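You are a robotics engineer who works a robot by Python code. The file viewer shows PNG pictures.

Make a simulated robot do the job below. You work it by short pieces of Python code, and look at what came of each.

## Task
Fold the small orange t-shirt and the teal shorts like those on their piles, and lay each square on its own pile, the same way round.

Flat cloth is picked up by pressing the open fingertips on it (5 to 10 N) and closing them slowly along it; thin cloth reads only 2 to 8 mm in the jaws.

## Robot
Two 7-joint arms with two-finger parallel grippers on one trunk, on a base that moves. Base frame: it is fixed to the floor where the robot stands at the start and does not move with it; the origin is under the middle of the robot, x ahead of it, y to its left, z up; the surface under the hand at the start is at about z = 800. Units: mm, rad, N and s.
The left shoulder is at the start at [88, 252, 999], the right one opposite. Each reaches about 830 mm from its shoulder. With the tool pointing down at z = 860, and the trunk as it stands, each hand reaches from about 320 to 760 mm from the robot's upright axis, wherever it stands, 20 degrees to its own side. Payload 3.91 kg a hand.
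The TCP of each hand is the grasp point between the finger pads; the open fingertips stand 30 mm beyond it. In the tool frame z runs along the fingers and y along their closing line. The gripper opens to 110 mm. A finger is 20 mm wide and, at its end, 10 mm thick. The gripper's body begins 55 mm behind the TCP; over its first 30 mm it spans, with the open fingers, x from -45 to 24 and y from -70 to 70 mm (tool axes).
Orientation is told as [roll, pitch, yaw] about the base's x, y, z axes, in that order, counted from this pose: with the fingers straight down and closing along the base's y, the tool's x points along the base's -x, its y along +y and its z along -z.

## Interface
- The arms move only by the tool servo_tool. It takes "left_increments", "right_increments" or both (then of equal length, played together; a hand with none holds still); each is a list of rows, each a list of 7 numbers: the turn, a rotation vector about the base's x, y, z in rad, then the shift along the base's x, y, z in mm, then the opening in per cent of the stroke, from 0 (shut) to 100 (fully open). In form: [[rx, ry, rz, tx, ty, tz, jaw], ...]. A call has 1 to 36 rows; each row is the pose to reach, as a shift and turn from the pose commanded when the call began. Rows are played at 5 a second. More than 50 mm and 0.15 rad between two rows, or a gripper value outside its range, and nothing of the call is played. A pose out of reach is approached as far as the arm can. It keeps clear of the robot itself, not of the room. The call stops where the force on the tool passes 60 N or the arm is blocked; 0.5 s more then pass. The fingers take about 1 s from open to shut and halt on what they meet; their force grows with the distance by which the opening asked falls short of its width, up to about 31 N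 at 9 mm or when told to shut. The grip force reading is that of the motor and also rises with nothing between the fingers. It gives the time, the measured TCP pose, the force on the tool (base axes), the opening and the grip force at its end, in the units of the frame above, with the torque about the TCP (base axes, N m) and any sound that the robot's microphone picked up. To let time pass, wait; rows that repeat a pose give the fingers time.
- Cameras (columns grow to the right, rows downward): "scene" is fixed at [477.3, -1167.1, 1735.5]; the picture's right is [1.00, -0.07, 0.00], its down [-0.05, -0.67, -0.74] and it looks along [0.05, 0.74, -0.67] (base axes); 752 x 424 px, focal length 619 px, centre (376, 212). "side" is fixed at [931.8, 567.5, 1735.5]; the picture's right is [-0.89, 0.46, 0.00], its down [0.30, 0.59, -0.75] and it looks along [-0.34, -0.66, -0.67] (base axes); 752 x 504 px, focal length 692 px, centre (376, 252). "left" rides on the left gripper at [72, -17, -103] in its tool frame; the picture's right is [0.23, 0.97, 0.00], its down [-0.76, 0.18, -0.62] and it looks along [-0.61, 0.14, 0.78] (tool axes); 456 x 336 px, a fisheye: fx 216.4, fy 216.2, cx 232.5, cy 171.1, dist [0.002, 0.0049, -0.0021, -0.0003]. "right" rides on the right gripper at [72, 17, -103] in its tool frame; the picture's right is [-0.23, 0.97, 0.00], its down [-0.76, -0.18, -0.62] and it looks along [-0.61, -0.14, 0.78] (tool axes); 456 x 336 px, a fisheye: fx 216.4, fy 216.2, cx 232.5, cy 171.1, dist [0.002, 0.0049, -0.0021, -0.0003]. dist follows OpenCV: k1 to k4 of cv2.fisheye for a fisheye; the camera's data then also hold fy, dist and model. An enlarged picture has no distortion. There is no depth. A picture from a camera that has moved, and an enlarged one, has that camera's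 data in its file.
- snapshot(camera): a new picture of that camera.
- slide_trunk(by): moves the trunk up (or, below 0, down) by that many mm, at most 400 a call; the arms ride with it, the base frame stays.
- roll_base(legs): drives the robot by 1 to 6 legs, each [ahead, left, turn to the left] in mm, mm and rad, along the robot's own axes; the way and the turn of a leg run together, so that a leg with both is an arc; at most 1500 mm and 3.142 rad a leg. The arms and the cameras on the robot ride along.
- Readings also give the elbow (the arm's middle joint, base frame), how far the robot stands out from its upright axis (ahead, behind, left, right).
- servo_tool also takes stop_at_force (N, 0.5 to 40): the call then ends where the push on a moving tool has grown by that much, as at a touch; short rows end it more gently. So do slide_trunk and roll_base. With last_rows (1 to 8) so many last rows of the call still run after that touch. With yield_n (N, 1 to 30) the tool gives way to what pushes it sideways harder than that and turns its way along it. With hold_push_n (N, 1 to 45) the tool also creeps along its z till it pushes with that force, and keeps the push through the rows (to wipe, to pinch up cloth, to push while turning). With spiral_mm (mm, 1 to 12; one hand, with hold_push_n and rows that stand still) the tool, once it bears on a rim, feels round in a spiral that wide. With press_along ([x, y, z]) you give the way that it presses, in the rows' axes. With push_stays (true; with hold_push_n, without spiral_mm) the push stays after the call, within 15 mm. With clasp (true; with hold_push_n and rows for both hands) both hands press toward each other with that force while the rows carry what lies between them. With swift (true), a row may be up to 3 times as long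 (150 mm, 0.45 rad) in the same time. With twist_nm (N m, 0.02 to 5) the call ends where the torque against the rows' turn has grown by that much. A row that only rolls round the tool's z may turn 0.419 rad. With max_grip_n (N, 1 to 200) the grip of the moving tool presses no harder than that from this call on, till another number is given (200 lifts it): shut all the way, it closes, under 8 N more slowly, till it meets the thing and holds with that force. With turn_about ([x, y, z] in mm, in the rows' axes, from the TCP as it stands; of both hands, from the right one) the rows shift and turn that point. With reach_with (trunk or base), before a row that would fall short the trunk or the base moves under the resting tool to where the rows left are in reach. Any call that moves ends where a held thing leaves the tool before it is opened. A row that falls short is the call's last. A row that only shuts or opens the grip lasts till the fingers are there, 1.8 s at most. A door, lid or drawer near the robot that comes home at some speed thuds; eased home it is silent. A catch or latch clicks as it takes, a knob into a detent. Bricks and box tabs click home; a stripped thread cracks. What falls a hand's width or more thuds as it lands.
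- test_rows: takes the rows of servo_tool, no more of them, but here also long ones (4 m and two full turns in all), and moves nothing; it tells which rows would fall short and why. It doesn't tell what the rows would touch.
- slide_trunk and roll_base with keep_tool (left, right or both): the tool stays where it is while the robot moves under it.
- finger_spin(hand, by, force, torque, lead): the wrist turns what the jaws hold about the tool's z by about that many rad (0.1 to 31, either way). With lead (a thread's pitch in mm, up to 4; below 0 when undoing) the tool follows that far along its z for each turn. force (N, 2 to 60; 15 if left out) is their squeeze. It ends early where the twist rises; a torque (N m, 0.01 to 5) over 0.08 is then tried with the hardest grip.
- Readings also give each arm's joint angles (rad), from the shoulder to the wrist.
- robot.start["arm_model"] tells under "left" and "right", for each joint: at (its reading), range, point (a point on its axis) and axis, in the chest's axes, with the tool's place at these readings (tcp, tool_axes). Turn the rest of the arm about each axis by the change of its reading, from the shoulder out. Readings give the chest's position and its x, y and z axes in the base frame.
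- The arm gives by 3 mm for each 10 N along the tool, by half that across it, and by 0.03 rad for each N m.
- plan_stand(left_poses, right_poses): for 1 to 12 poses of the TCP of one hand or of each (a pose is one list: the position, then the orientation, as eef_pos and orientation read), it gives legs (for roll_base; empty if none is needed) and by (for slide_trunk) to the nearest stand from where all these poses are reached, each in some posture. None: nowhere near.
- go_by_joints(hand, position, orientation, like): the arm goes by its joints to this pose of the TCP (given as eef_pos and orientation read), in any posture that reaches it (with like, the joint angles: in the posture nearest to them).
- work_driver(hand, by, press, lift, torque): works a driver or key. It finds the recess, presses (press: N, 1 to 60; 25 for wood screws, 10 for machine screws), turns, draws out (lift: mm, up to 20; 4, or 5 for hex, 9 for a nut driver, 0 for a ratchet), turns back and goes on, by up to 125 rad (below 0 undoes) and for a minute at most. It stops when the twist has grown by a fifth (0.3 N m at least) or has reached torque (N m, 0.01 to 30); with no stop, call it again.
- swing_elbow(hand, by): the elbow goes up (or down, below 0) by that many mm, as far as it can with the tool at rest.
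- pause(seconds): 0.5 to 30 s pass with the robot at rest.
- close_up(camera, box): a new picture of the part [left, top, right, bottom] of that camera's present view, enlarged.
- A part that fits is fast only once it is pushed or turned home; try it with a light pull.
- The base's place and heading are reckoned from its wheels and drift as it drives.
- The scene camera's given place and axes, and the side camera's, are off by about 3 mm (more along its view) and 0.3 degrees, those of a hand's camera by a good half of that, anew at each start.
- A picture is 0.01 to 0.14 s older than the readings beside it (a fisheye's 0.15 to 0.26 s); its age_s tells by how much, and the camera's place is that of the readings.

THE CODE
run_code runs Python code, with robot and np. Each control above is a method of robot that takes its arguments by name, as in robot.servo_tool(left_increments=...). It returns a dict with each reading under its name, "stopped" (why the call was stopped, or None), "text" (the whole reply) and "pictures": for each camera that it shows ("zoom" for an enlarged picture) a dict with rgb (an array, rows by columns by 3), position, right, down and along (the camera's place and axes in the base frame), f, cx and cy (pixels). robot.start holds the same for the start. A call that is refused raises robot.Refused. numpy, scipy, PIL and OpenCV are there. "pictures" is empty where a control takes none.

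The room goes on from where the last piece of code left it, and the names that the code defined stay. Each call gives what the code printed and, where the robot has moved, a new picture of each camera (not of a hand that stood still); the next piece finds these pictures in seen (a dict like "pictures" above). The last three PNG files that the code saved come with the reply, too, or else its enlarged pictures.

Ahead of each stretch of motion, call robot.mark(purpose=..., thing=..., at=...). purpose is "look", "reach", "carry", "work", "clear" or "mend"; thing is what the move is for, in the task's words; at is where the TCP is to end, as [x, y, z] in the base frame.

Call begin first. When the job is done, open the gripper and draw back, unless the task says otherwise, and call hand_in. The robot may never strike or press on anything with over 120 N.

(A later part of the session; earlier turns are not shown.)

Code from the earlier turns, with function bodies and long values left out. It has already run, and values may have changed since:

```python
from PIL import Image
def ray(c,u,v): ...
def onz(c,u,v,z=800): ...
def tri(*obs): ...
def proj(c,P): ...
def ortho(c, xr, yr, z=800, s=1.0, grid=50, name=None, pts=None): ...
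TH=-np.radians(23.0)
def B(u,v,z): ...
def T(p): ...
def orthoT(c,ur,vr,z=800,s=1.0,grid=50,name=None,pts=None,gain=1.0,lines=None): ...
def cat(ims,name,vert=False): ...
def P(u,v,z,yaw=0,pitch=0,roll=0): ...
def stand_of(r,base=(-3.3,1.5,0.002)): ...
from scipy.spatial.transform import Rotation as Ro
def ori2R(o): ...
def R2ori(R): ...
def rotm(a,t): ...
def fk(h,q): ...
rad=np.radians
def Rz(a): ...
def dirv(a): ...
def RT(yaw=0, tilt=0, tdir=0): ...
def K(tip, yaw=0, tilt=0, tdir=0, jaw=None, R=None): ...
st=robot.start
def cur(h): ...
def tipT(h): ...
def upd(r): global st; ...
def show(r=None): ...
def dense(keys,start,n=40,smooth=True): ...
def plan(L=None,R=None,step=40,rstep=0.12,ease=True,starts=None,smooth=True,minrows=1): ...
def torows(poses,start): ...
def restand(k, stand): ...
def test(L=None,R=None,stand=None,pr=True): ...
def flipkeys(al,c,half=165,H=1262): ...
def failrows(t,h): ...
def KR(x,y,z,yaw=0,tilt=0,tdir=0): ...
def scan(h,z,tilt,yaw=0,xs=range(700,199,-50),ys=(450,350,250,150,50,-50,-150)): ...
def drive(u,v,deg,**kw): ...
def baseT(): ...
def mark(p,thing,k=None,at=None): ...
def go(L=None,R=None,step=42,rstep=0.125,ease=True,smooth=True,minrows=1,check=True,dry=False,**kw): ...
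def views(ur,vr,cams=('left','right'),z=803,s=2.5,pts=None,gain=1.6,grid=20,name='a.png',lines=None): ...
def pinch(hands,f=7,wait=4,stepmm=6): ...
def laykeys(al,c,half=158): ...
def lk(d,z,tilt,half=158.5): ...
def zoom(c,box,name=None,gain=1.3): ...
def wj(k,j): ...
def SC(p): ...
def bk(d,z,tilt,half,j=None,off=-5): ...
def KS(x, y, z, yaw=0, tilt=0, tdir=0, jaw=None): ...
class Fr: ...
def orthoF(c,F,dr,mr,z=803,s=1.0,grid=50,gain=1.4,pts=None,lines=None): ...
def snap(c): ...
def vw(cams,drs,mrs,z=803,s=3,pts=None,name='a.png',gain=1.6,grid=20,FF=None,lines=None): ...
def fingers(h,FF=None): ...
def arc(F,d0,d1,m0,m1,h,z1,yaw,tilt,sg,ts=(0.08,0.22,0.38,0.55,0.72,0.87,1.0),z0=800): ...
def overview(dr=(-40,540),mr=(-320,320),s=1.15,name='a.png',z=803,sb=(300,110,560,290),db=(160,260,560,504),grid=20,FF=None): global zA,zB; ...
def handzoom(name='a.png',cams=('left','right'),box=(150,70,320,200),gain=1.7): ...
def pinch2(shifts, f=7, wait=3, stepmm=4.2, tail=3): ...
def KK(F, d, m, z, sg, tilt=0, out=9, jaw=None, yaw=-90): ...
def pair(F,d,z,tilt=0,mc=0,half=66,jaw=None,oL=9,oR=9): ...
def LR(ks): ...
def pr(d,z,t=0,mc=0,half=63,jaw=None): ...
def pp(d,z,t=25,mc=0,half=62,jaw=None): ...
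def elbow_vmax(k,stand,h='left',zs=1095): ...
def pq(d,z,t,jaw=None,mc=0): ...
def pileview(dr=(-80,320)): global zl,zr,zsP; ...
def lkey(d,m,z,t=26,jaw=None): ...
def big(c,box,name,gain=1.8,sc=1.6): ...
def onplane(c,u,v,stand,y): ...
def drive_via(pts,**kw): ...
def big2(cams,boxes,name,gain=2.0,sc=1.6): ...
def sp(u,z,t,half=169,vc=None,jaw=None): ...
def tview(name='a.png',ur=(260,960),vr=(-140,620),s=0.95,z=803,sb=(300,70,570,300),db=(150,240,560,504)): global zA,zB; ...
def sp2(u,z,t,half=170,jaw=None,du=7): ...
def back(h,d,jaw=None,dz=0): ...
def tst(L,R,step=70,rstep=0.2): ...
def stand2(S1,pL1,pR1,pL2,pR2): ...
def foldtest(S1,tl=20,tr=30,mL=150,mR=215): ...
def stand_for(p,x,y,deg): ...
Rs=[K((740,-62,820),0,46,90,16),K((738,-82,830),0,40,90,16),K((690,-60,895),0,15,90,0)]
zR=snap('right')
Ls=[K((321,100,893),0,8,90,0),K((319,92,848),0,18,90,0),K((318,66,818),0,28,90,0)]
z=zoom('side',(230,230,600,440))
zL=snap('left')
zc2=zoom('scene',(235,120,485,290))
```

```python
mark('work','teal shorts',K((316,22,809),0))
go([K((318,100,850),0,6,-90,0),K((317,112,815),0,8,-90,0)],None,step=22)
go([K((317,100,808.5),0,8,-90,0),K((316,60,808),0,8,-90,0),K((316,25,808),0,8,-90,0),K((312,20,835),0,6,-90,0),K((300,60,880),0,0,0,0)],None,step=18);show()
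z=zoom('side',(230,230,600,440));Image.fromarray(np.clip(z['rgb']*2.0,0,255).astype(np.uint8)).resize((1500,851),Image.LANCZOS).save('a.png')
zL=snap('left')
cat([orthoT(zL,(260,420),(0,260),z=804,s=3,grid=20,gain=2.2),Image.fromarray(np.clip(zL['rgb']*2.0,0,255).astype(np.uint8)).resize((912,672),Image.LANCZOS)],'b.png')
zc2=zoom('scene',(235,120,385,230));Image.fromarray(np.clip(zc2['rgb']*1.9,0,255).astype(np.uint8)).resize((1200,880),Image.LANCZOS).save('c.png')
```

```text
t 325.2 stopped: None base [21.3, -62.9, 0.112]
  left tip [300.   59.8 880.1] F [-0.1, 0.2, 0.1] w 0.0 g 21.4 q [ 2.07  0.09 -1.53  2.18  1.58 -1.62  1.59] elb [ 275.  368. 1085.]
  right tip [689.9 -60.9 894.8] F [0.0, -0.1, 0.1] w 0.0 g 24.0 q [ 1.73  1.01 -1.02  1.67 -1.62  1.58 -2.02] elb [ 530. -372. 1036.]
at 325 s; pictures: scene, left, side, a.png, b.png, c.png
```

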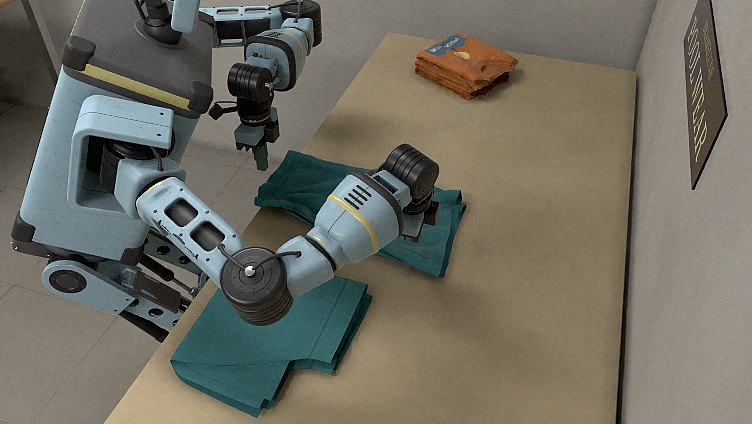

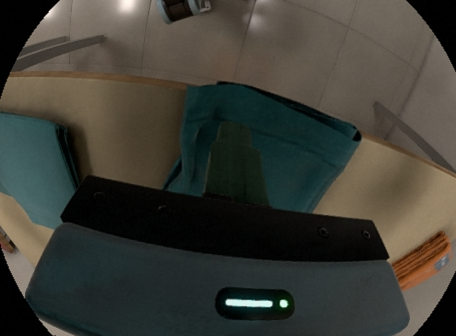

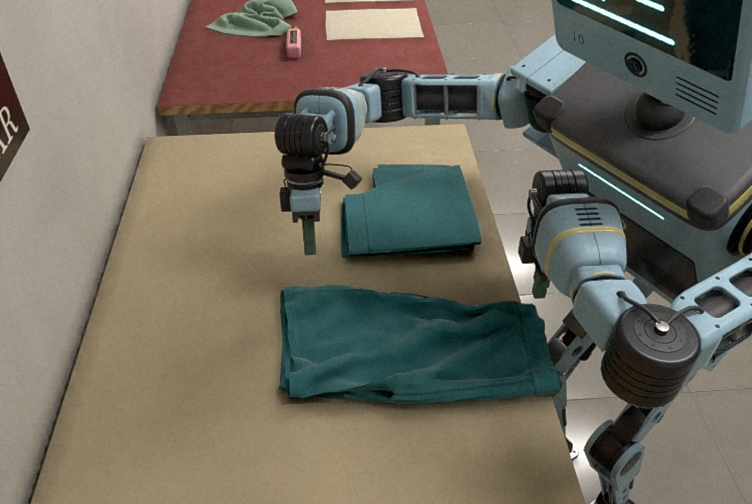

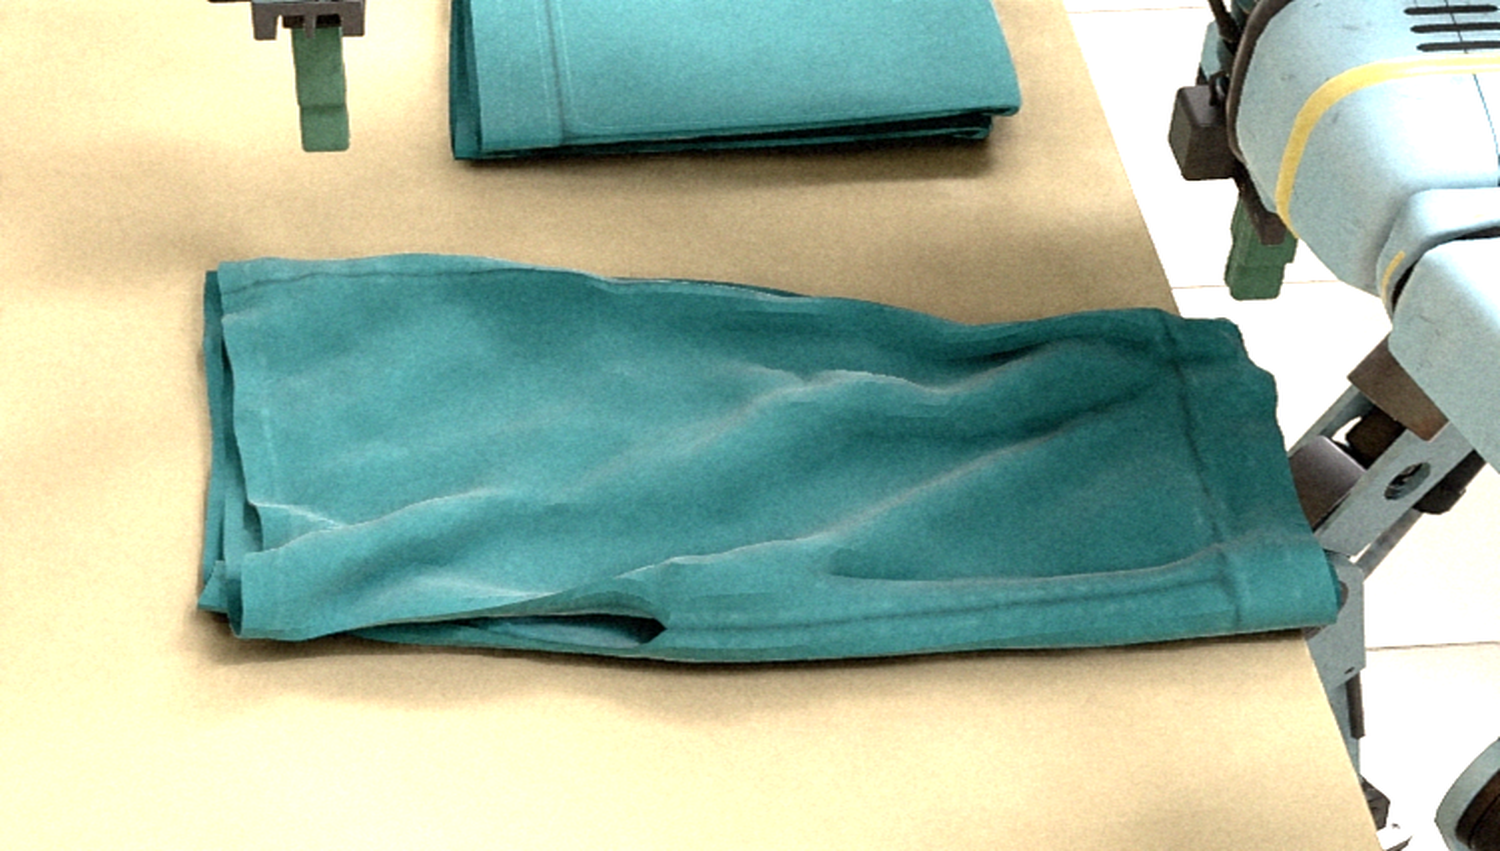

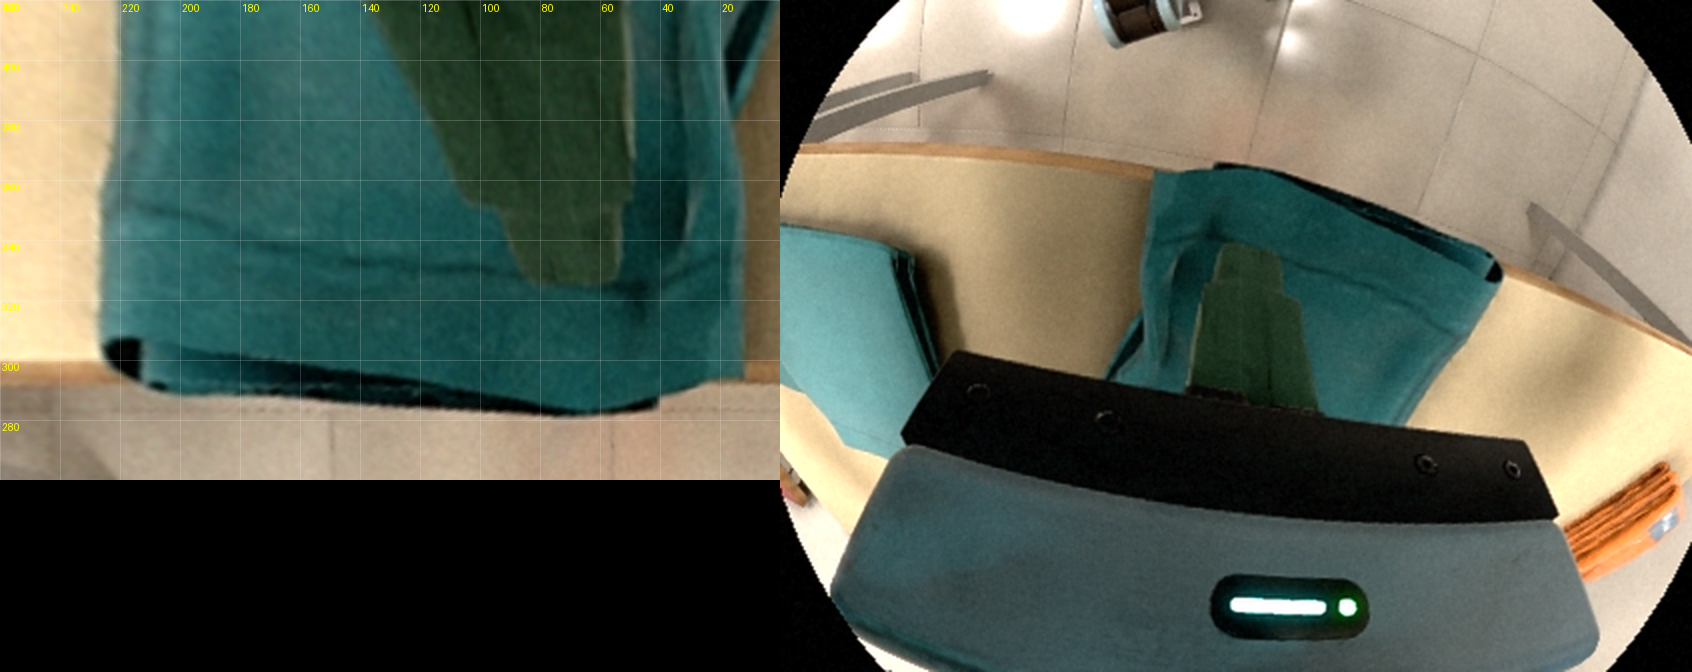

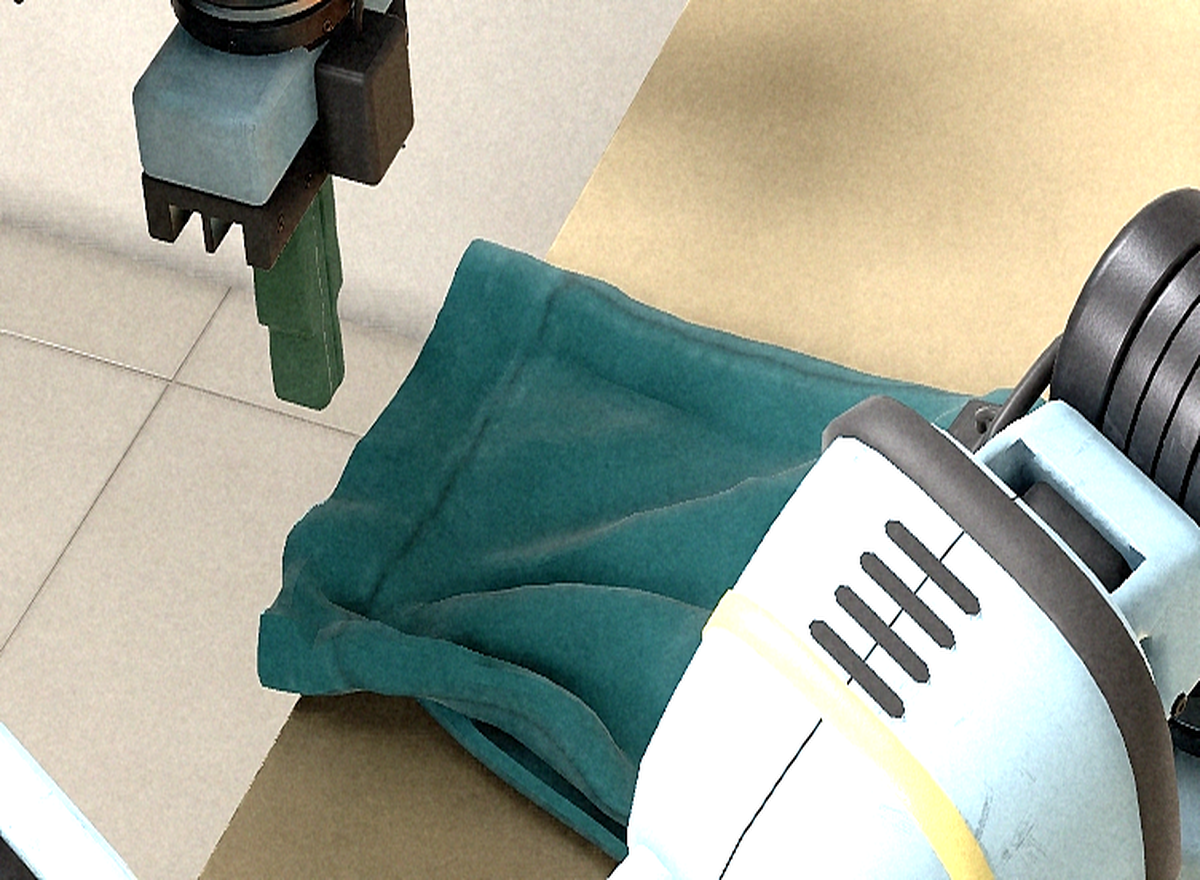

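```python
mark('mend','teal shorts',K((316,170,805),0))
go([K((320,135,840),0),K((321,145,808),0)],None,step=24)
d=B(316,169,0)-B(321,145,0)
rows=[[0,0,0,0,0,0,0]]*3+[[0,0,0,float(d[0]*t),float(d[1]*t),0,0] for t in(.2,.5,.8,1)]
upd(robot.servo_tool(left_increments=rows,hold_push_n=1.5));show()
z=zoom('side',(230,230,600,440));Image.fromarray(np.clip(z['rgb']*2.0,0,255).astype(np.uint8)).resize((1500,851),Image.LANCZOS).save('a.png')
zL=snap('left')
cat([orthoT(zL,(260,420),(0,260),z=804,s=3,grid=20,gain=2.2),Image.fromarray(np.clip(zL['rgb']*2.0,0,255).astype(np.uint8)).resize((912,672),Image.LANCZOS)],'b.png')
zc2=zoom('scene',(235,120,385,230));Image.fromarray(np.clip(zc2['rgb']*1.9,0,255).astype(np.uint8)).resize((1200,880),Image.LANCZOS).save('c.png')
```

```text
t 328.9 stopped: None base [21.4, -62.8, 0.112]
  left tip [315.5 169.  806. ] F [0.4, -0.9, 1.3] w 0.0 g 21.7 q [ 1.96  0.43 -1.67  2.22  1.37 -1.52  1.28] elb [ 200.  455. 1048.]
  right tip [689.9 -60.8 894.8] F [-0.1, 0.0, 0.0] w 0.0 g 24.2 q [ 1.73  1.01 -1.02  1.67 -1.62  1.58 -2.02] elb [ 529. -373. 1036.]
at 329 s; pictures: scene, left, side, a.png, b.png, c.png
```

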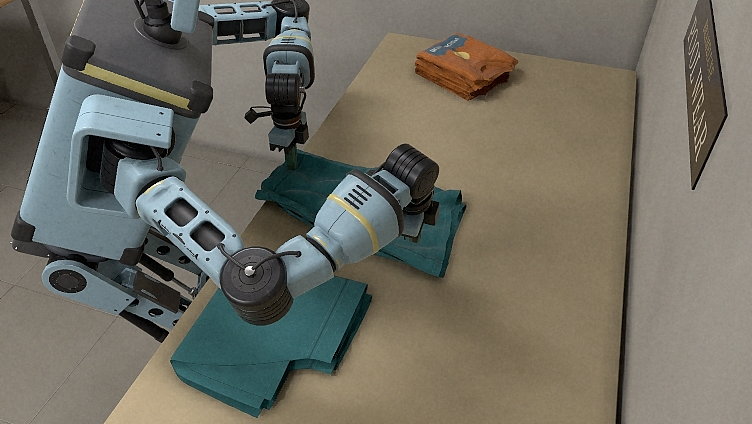

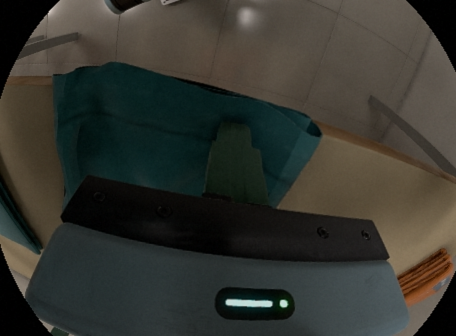

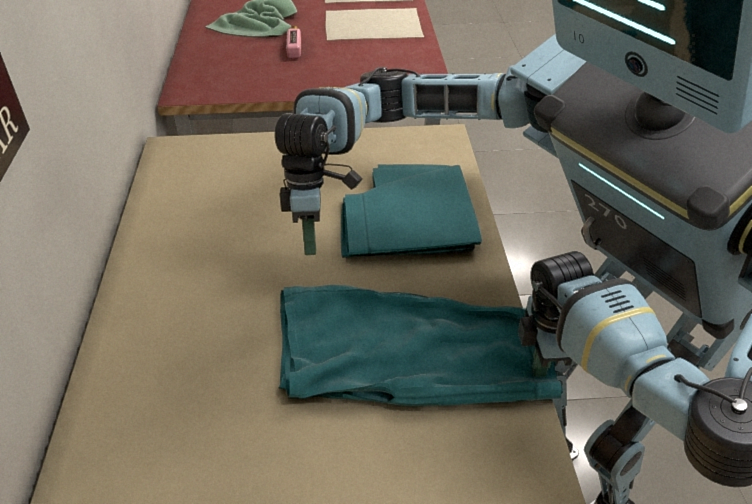

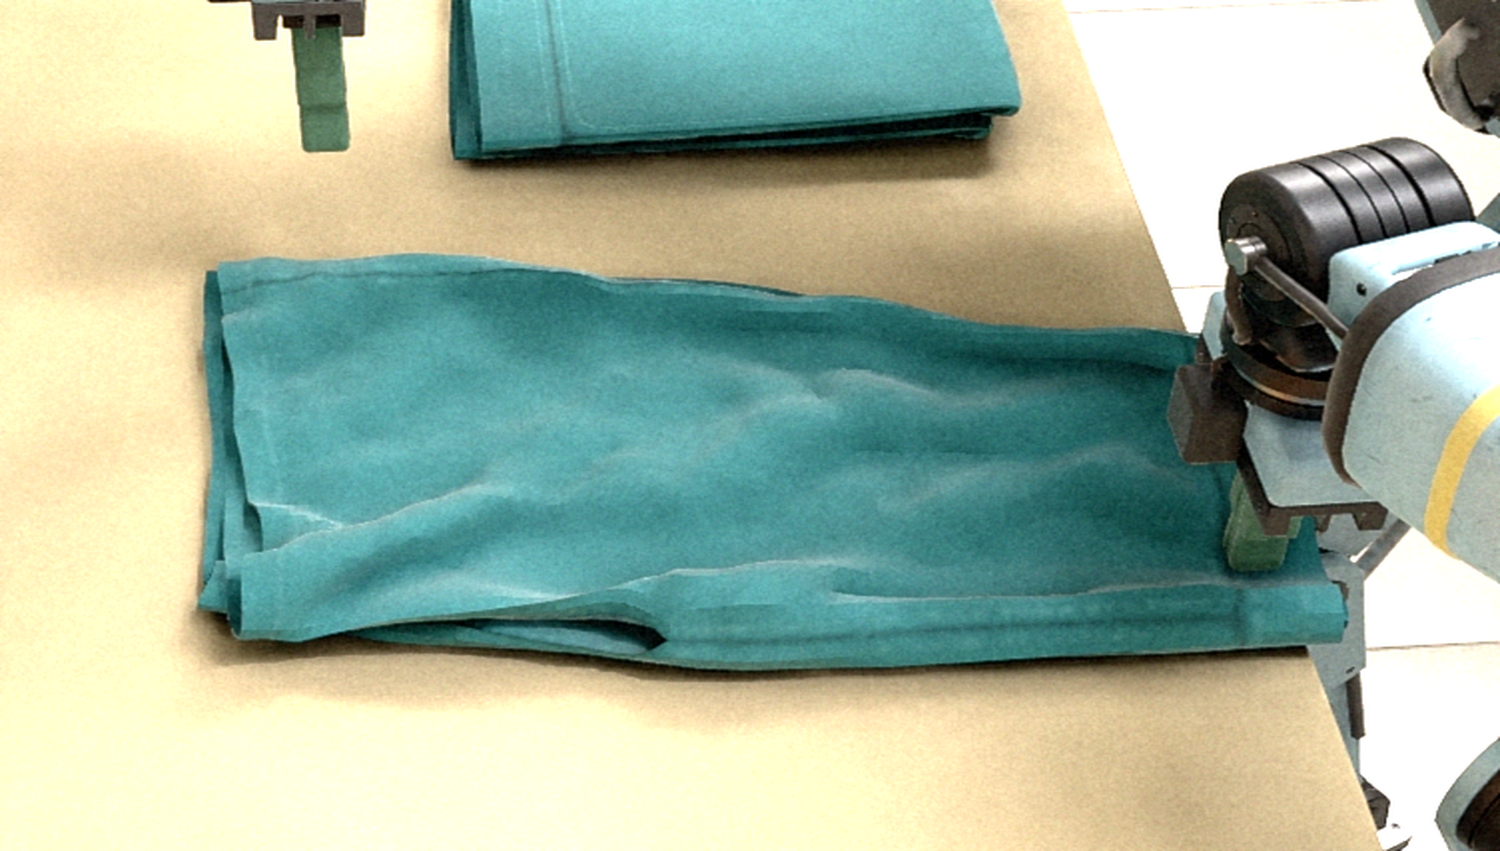

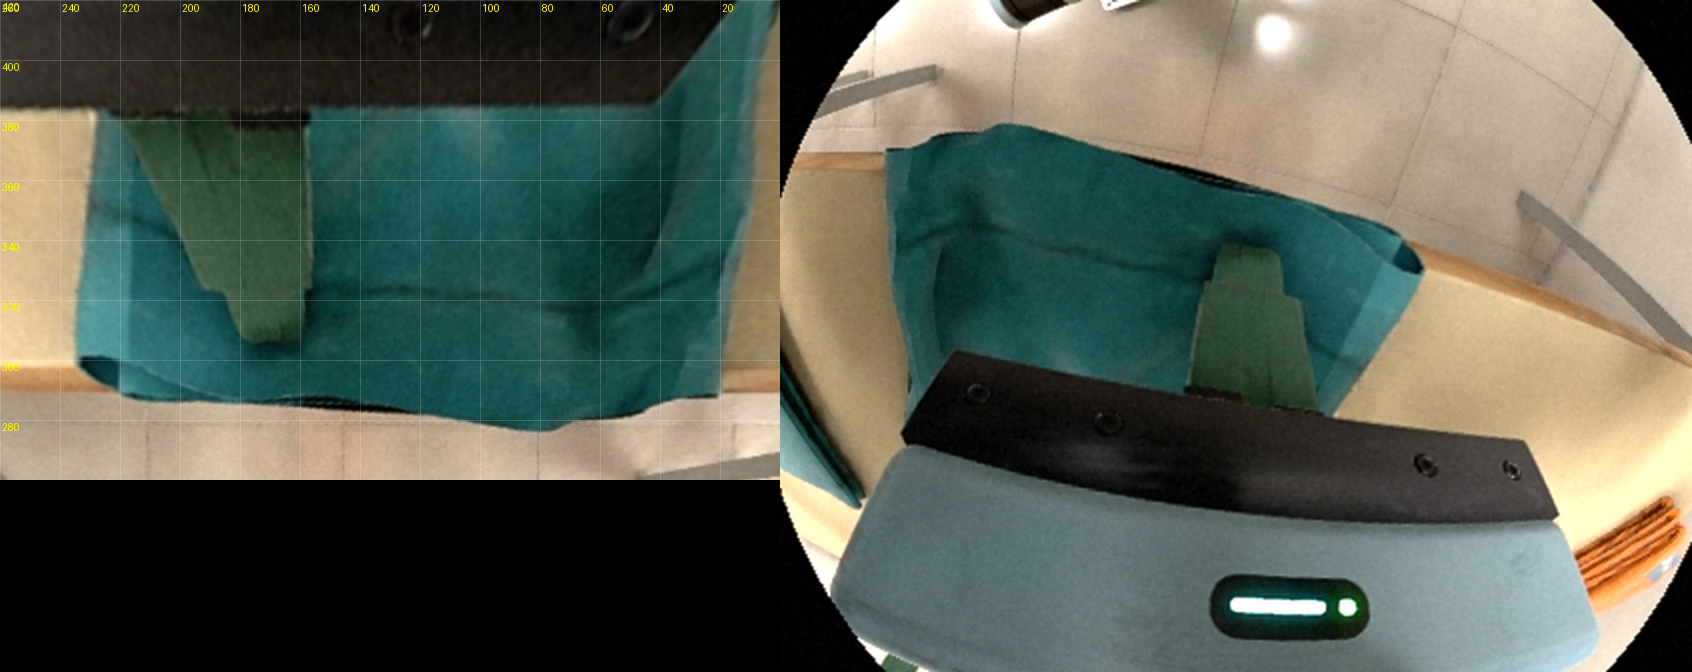

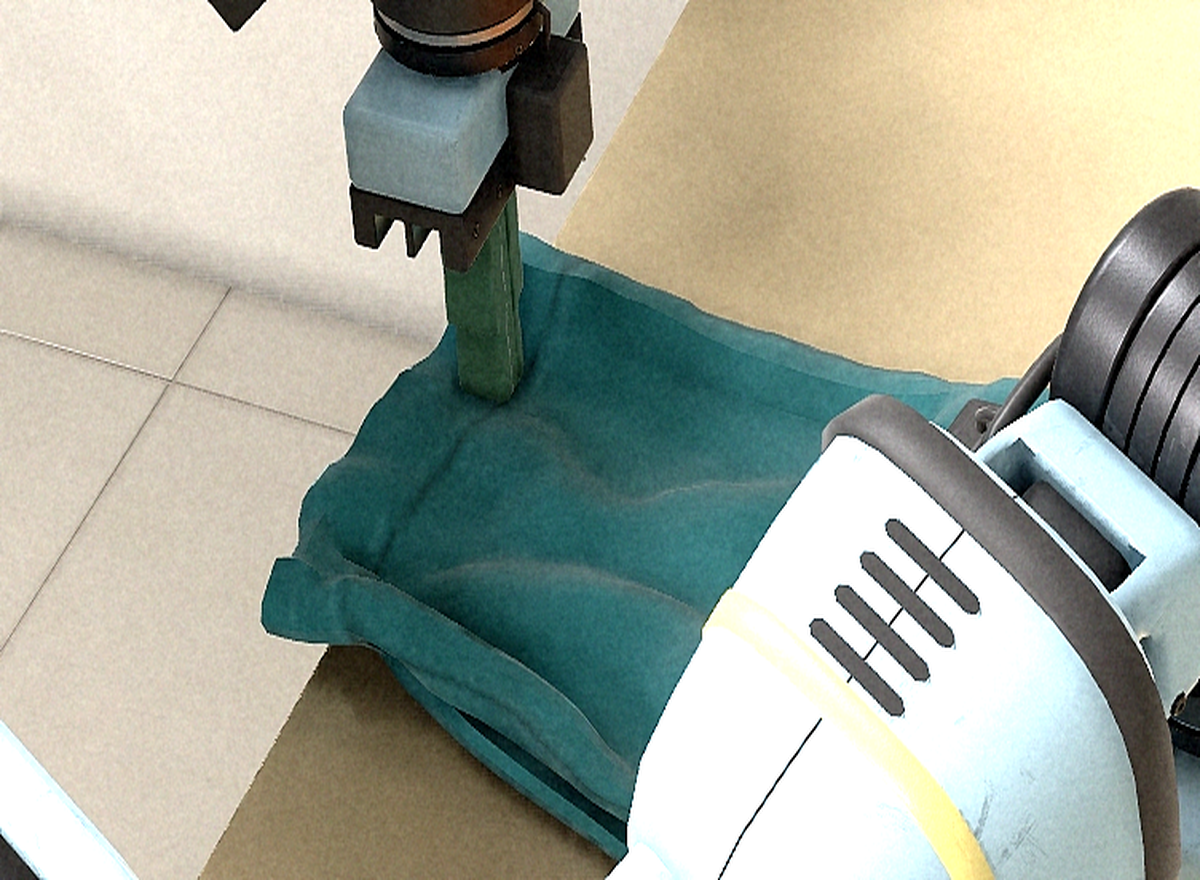

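```python
F0=Fr((0,0),0)
def PP(u,vc,z,t,half=72,out=7,jL=None,jR=None,a=0,b=0):
    # pair on the waistband; a: outer (right) hand lower by this roll; b: yaw of the pair
    res=[]
    M=Rz(TH)@Rz(rad(b))@Ro.from_rotvec([rad(a),0,0]).as_matrix()@Rz(-TH)
    c=B(u,vc,z)
    for sg,j in((1,jL),(-1,jR)):
        p,R_,_=KK(F0,u,vc+sg*half,z,sg,t,out,None)
        res.append((c+M@(p-c),M@R_,j))
    return tuple(res)
def RS(ks,S): return [(restand(a,S),restand(b,S)) for a,b in ks]
def seqtest(SC,SP,tc=70,th=45,te=-30,pr=True):
    A=RS([PP(250,134,900,30),PP(262,134,815,tc),PP(299,134,803,tc),PP(SC[0]+485,134,1000,(tc+th)/2),PP(SC[0]+485,134,1350,th,a=8)],SC)
    Bq=RS([PP(555,-240,1290,th*.8,a=8),PP(350,-240,1095,-5),PP(480,-240,965,te*.6),PP(600,-240,840,te)],SP)
    L,R=LR(A+Bq);n,t=tst(L,R,60,0.16);print(SC,SP,tc,th,te,n,t[:420])
for SC,tc in[((-200,134,0),70),((-250,134,0),70),((-200,134,0),55),((-300,134,0),75)]:
    seqtest(SC,(70,-240,0),tc)
```

```text
(-200, 134, 0) (70, -240, 0) 70 45 -30 36 left hand would fall short: row 3, 4, 5, 6, 7, 8, 9, 10, 11, 12, 13, 14, 15, 16, 17, 18, 19, 20, 21, 22, 23, 24, 25, 26, 27, 28, 29, 30, 31, 32, 33, 34, 35, 36 (row 3: joint 4 at its end (1 is at the shoulder); short by 49.0 mm and 0.14 rad; the last pose is in reach with the trunk moved by 150.0 mm; with reach_with the robot looks for a place from which the rows are in reach)
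right hand would fall short: row 3, 4, 5
(-250, 134, 0) (70, -240, 0) 70 45 -30 36 left hand would fall short: row 3, 4, 5, 6, 7, 8, 9, 10, 11, 12, 13, 14, 15, 16, 17, 18, 19, 20, 21, 22, 23, 24, 25, 26, 27, 28, 29, 30, 31, 32, 33, 34, 35, 36 (row 3: joint 4 at its end (1 is at the shoulder); short by 48.0 mm and 0.14 rad; the last pose is in reach with the trunk moved by 150.0 mm; with reach_with the robot looks for a place from which the rows are in reach)
right hand would fall short: row 3, 4, 5
(-200, 134, 0) (70, -240, 0) 55 45 -30 34 left hand would fall short: row 2, 3, 4, 5, 6, 7, 8, 9, 10, 11, 12, 13, 14, 15, 16, 17, 18, 19, 20, 21, 22, 23, 24, 25, 26, 27, 28, 29, 30, 31, 32, 33, 34 (row 2: joint 4 at its end (1 is at the shoulder); short by 4.0 mm and 0.017 rad; the last pose is in reach with the trunk moved by 150.0 mm; with reach_with the robot looks for a place from which the rows are in reach)
right hand would fall short: row 3, 4, 5, 6, 
(-300, 134, 0) (70, -240, 0) 75 45 -30 29 left hand would fall short: row 2, 3, 4, 5, 6, 7, 8, 9, 10, 11, 12, 13, 14, 15, 16, 17, 18, 19, 20, 21, 22, 23, 24, 25, 26, 27, 28, 29 (row 2: joint 4 at its end (1 is at the shoulder); short by 25.0 mm and 0.087 rad; the last pose is in reach with the trunk moved by 150.0 mm; with reach_with the robot looks for a place from which the rows are in reach)
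right hand would fall short: row 3, 4, 5, 6, 7, 8, 9, 10, 11, 12
at 329 s; pictures: scene, side
```

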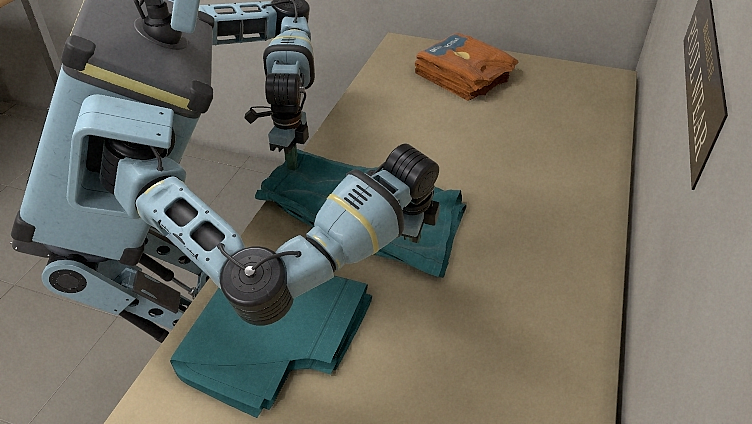

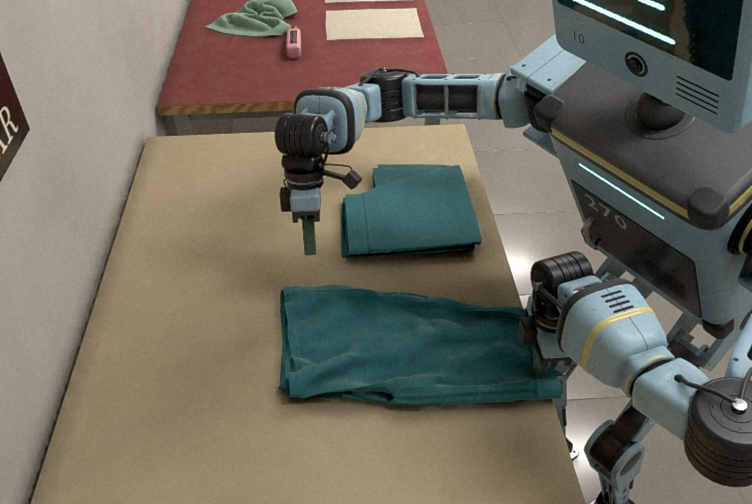

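```python
def rel(p):
    x,y,h=st['robot x, y, heading'];return Rz(-h)@(np.array(p)-np.array([x,y,0]))
print(rel(st['chest position']),np.round(st['chest axes'],2),st['trunk travel left (down, up)'])
def sh(h): return np.array(st['chest position'])+np.array(st['chest axes']).T@np.array([20,252 if h=='left' else -252,0])
print(rel(sh('left')),rel(sh('right')))
SC=(-200,134,0)
A=RS([PP(250,134,900,30),PP(262,134,815,70),PP(299,134,803,70)],SC)
L,R=LR(A);pl=plan(L,R,60,0.16,False,smooth=False)
for h in pl:
    for p,R_,j in pl[h]:
        w=p-190*R_[:,2];print(h,rel(p+30*R_[:,2]).round(),rel(w).round(),round(np.linalg.norm(w-sh(h))))
print(tst(L,R,60,0.16))
```

```text
[ 5.41881820e+01 -4.59273477e-01  1.10360000e+03] [[ 0.86  0.1  -0.5 ]
 [-0.11  0.99  0.  ]
 [ 0.5   0.06  0.86]] [-357.0, 157.0]
[  71.38656589  251.54786933 1093.536     ] [  71.55579753 -252.45363945 1093.536     ]
left [310.  58. 814.] [ 299.   56. 1034.] 306
left [276.  60. 822.] [ 255.   56. 1041.] 274
left [243.  61. 830.] [ 211.   56. 1048.] 245
left [209.  62. 838.] [ 168.   57. 1054.] 220
left [176.  63. 846.] [ 124.   60. 1060.] 202
left [142.  65. 854.] [  80.   63. 1065.] 191
left [109.  66. 862.] [  37.   67. 1070.] 189
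left [ 75.  67. 870.] [  -5.   72. 1075.] 196
left [ 42.  69. 878.] [ -48.   78. 1079.] 211
left [  8.  70. 886.] [ -89.   85. 1083.] 231
left [-25.  71. 894.] [-130.   93. 1087.] 256
left [-51.  72. 895.] [-168.   99. 1080.] 284
left [-53.  72. 877.] [-197.   99. 1041.] 313
left [-56.  72. 858.] [-223.   99.  999.] 345
left [-59.  72. 839.] [-245.   99.  954.] 378
left [-61.  72. 821.] [-262.   99.  905.] 413
left [-99.  72. 803.] [-304.   99.  878.] 459
right [ 505. -305.  895.] [ 469. -358. 1106.] 411
right [ 453. -283.  896.] [ 410. -337. 1105.] 349
right [ 401. -262.  896.] [ 350. -315. 1103.] 286
right [ 350. -240.  897.] [ 291. -293. 1102.] 223
right [ 298. -218.  897.] [ 232. -270. 1100.] 161
right [ 246. -197.  897.] [ 173. -246. 1099.] 102
right [ 195. -175.  898.] [ 114. -222. 1097.] 53
right [ 143. -153.  898.] [  56. -197. 1095.] 58
right [  91. -131.  899.] [  -2. -171. 1094.] 110
right [  40. -110.  899.] [ -60. -145. 1092.] 170
right [-12. -88. 900.] [-117. -119. 1090.] 232
right [-51. -72. 895.] [-168.  -99. 1080.] 285
right [-53. -72. 877.] [-197.  -99. 1041.] 314
right [-56. -72. 858.] [-223.  -99.  999.] 345
right [-59. -72. 839.] [-245.  -99.  954.] 378
right [-61. -72. 821.] [-262.  -99.  905.] 413
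right [-99. -72. 803.] [-304.  -99.  878.] 460
(17, 'left hand would fall short: row 3, 4, 5, 6, 7, 8, 9, 10, 11, 12, 13, 14, 15, 16, 17 (row 3: joint 4 at its end (1 is at the shoulder); short by 14.0 mm and 0.035 rad; the last pose is in reach with the trunk moved by -300.0 mm; with reach_with the robot looks for a place from which the rows are in reach)\nright hand would fall short: row 4, 5, 6, 7, 8, 9, 10, 11, 12, 13, 14, 15, 16, 17 (row 4: joint 4 at its end (1 is at the shoulder); short by 30.0 mm and 0.052 rad; the last pose is in reach with the trunk moved by -300.0 mm; with reach_with the robot looks for a place from which the rows are in reach)')
at 329 s; pictures: scene, side
```

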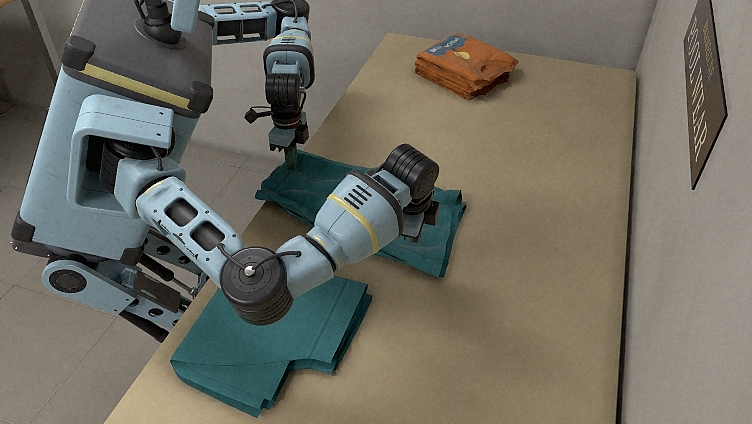

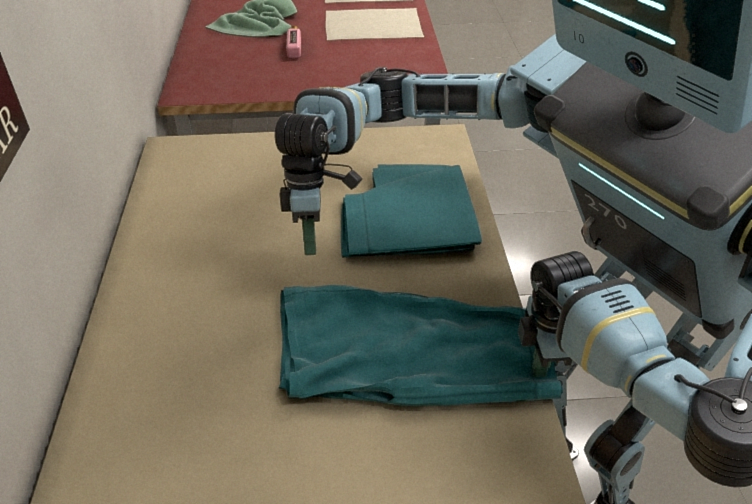

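```python
def PP(u,vc,z,t,half=72,out=7,jL=None,jR=None,a=0,b=0):
    res=[]
    M=Rz(TH)@Rz(rad(b))@Ro.from_rotvec([rad(a),0,0]).as_matrix()@Rz(-TH)
    c=B(u,vc,z)
    for sg,j in((1,jL),(-1,jR)):
        Rm=Rz(TH)@Ro.from_rotvec([0,-rad(t),0]).as_matrix()@Rz(-TH)@RT(-90,out,-sg*90)
        p,R_,_=K((u,vc+sg*half,z),R=Rm)
        res.append((c+M@(p-c),M@R_,j))
    return tuple(res)
for k in PP(299,134,803,70,a=8): print(T(k[0]+30*k[1][:,2]).round(),T(k[0]-190*k[1][:,2]).round())
for SC,tc in[((-200,134,0),70),((-250,134,0),70),((-200,134,0),55),((-300,134,0),75)]:
    seqtest(SC,(70,-240,0),tc)
```

```text
[299. 205. 813.] [ 94. 221. 891.]
[299.  63. 793.] [ 94.  26. 863.]
(-200, 134, 0) (70, -240, 0) 70 45 -30 34 left hand would fall short: row 22 (row 22: the arm would meet the robot's body; short by 9.0 mm and 0.0 rad; another posture of the arm reaches the last pose; with reach_with the robot looks for a place from which the rows are in reach)
right hand would fall short: row 12, 13 (row 12: joint 3, 5 at its end (1 is at the shoulder); short by 10.0 mm and 0.052 rad; another posture of the arm reaches the last pose; with 
(-250, 134, 0) (70, -240, 0) 70 45 -30 34 left hand would fall short: row 22 (row 22: the arm would meet the robot's body; short by 6.0 mm and 0.0 rad; another posture of the arm reaches the last pose; with reach_with the robot looks for a place from which the rows are in reach)
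right hand would fall short: row 12, 13 (row 12: joint 3, 5 at its end (1 is at the shoulder); short by 16.0 mm and 0.087 rad; another posture of the arm reaches the last pose; with 
(-200, 134, 0) (70, -240, 0) 55 45 -30 32 left hand would fall short: row 20 (row 20: the arm would meet the robot's body; short by 10.0 mm and 0.0 rad; another posture of the arm reaches the last pose; with reach_with the robot looks for a place from which the rows are in reach)
(-300, 134, 0) (70, -240, 0) 75 45 -30 35 left hand would fall short: row 23 (row 23: the arm would meet the robot's body; short by 7.0 mm and 0.0 rad; another posture of the arm reaches the last pose; with reach_with the robot looks for a place from which the rows are in reach)
right hand would fall short: row 12, 13, 14 (row 12: joint 3, 5 at its end (1 is at the shoulder); short by 14.0 mm and 0.105 rad; another posture of the arm reaches the last pose; w
at 329 s; pictures: scene, side
```

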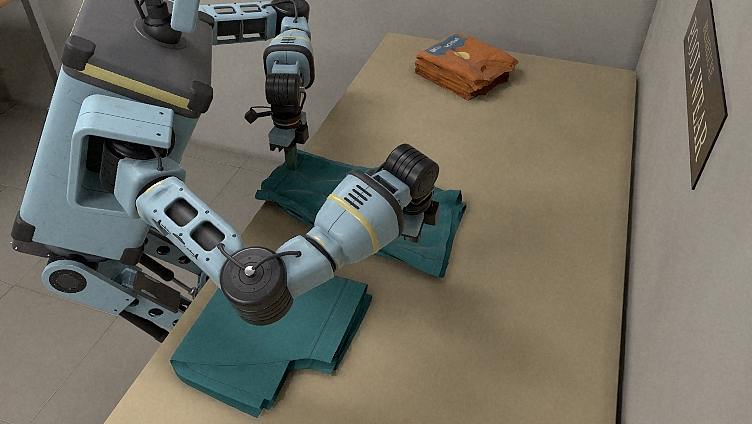

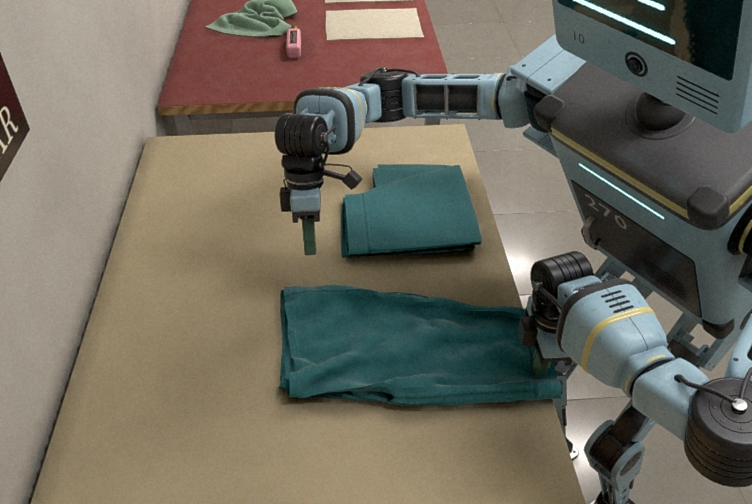

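```python
def seqtest(SC,SP,tc=60,th=35,te=-30,xh=500,zh=1345,ta=-5):
    A=RS([PP(250,134,900,30),PP(266,134,822,tc),PP(299,134,803,tc),PP(SC[0]+xh,134,1000,(tc+th)/2-5),PP(SC[0]+xh,134,zh,th,a=8)],SC)
    Bq=RS([PP(555,-240,1285,th*.7,a=8),PP(350,-240,1095,ta),PP(480,-240,965,te*.6),PP(600,-240,840,te)],SP)
    L,R=LR(A+Bq);n,t=tst(L,R,60,0.16);print(SC,SP,tc,th,te,xh,n,t[:420])
for SC,tc,th,xh in[((-200,134,0),60,35,500),((-200,134,0),60,25,490),((-220,134,0),62,45,520),((-220,134,0),65,40,510),((-180,134,0),60,30,500)]:
    seqtest(SC,(70,-240,0),tc,th,-30,xh)
seqtest((-200,134,0),(100,-240,0),60,30,-40,490,ta=-15)
```

```text
(-200, 134, 0) (70, -240, 0) 60 35 -30 500 33 every row is in reach
(-200, 134, 0) (70, -240, 0) 60 25 -30 490 33 every row is in reach
(-220, 134, 0) (70, -240, 0) 62 45 -30 520 34 every row is in reach
(-220, 134, 0) (70, -240, 0) 65 40 -30 510 34 right hand would fall short: row 12 (row 12: joint 3, 5 at its end (1 is at the shoulder); short by 11.0 mm and 0.035 rad; another posture of the arm reaches the last pose; with reach_with the robot looks for a place from which the rows are in reach)
(-180, 134, 0) (70, -240, 0) 60 30 -30 500 33 every row is in reach
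(-200, 134, 0) (100, -240, 0) 60 30 -40 490 33 every row is in reach
at 329 s; pictures: scene, side
```

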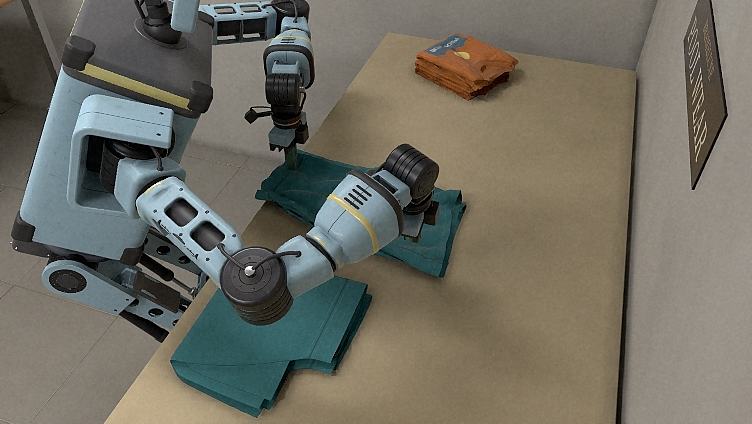

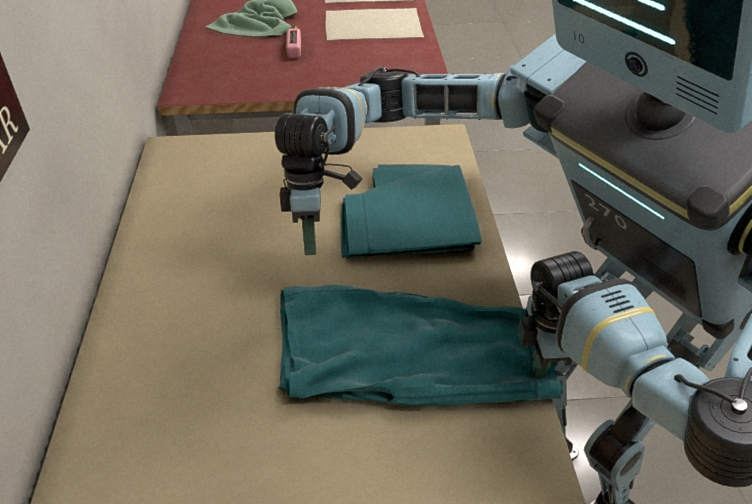

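```python
SC=(-200,134,0)
kpre=PP(268,134,824,60,jL=44,jR=44)
mark('reach','teal shorts',kpre[1])
k1=RS([PP(262,134,895,45,jL=44,jR=44)],SC)[0]
go([K((318,169,850),0,jaw=0),k1[0]],[K((670,-30,905),-15,15,60,10),k1[1]]);show()
drive(*SC);show()
go([kpre[0]],[kpre[1]],step=30);show()
zL=snap('left');zR=snap('right')
cat([Image.fromarray(np.clip(x['rgb']*1.7,0,255).astype(np.uint8)).resize((912,672),Image.LANCZOS) for x in (zL,zR)],'a.png')
cat([orthoT(zL,(250,400),(100,280),z=802,s=4,grid=10,gain=1.9),orthoT(zR,(250,400),(0,200),z=802,s=4,grid=10,gain=1.8)],'b.png')
```

```text
t 332.3 stopped: None base [21.3, -62.8, 0.112]
  left tip [411.1 240.7 894.7] F [-0.3, 0.3, 0.1] w 43.2 g 0.1 q [ 2.31  0.5  -1.94  2.42  0.71 -1.45  0.45] elb [ 180.  469. 1148.]
  right tip [481.5 115.4 895. ] F [0.1, 0.2, -0.6] w 44.3 g 0.0 q [ 1.66  0.52 -1.33  2.41 -2.64  1.82 -0.04] elb [ 541. -221.  970.]
t 335.4 stopped: None base [-137.8, 202.3, -0.39]
  left tip [258.6 211.  894.8] F [-0.2, 0.3, 0.5] w 43.2 g 0.0 q [ 2.31  0.49 -1.94  2.41  0.71 -1.45  0.45] elb [ 167.  523. 1148.]
  right tip [259.7  67.7 895.5] F [0.0, 0.1, -0.3] w 44.3 g 0.0 q [ 1.66  0.52 -1.32  2.41 -2.64  1.81 -0.05] elb [ 150. -256.  970.]
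t 337.2 stopped: None base [-137.9, 202.5, -0.391]
  left tip [267.6 205.7 824. ] F [0.1, -0.2, 0.3] w 43.2 g 0.1 q [ 2.1   0.36 -2.2   2.34  0.15 -1.63  0.62] elb [ 185.  486. 1076.]
  right tip [268.1  61.8 823.7] F [-0.3, 0.2, -0.6] w 44.3 g 0.0 q [ 2.36  0.14 -2.46  2.35 -2.86  1.57  1.  ] elb [ 198. -142. 1156.]
at 337 s; pictures: scene, right, left, side, a.png, b.png
```

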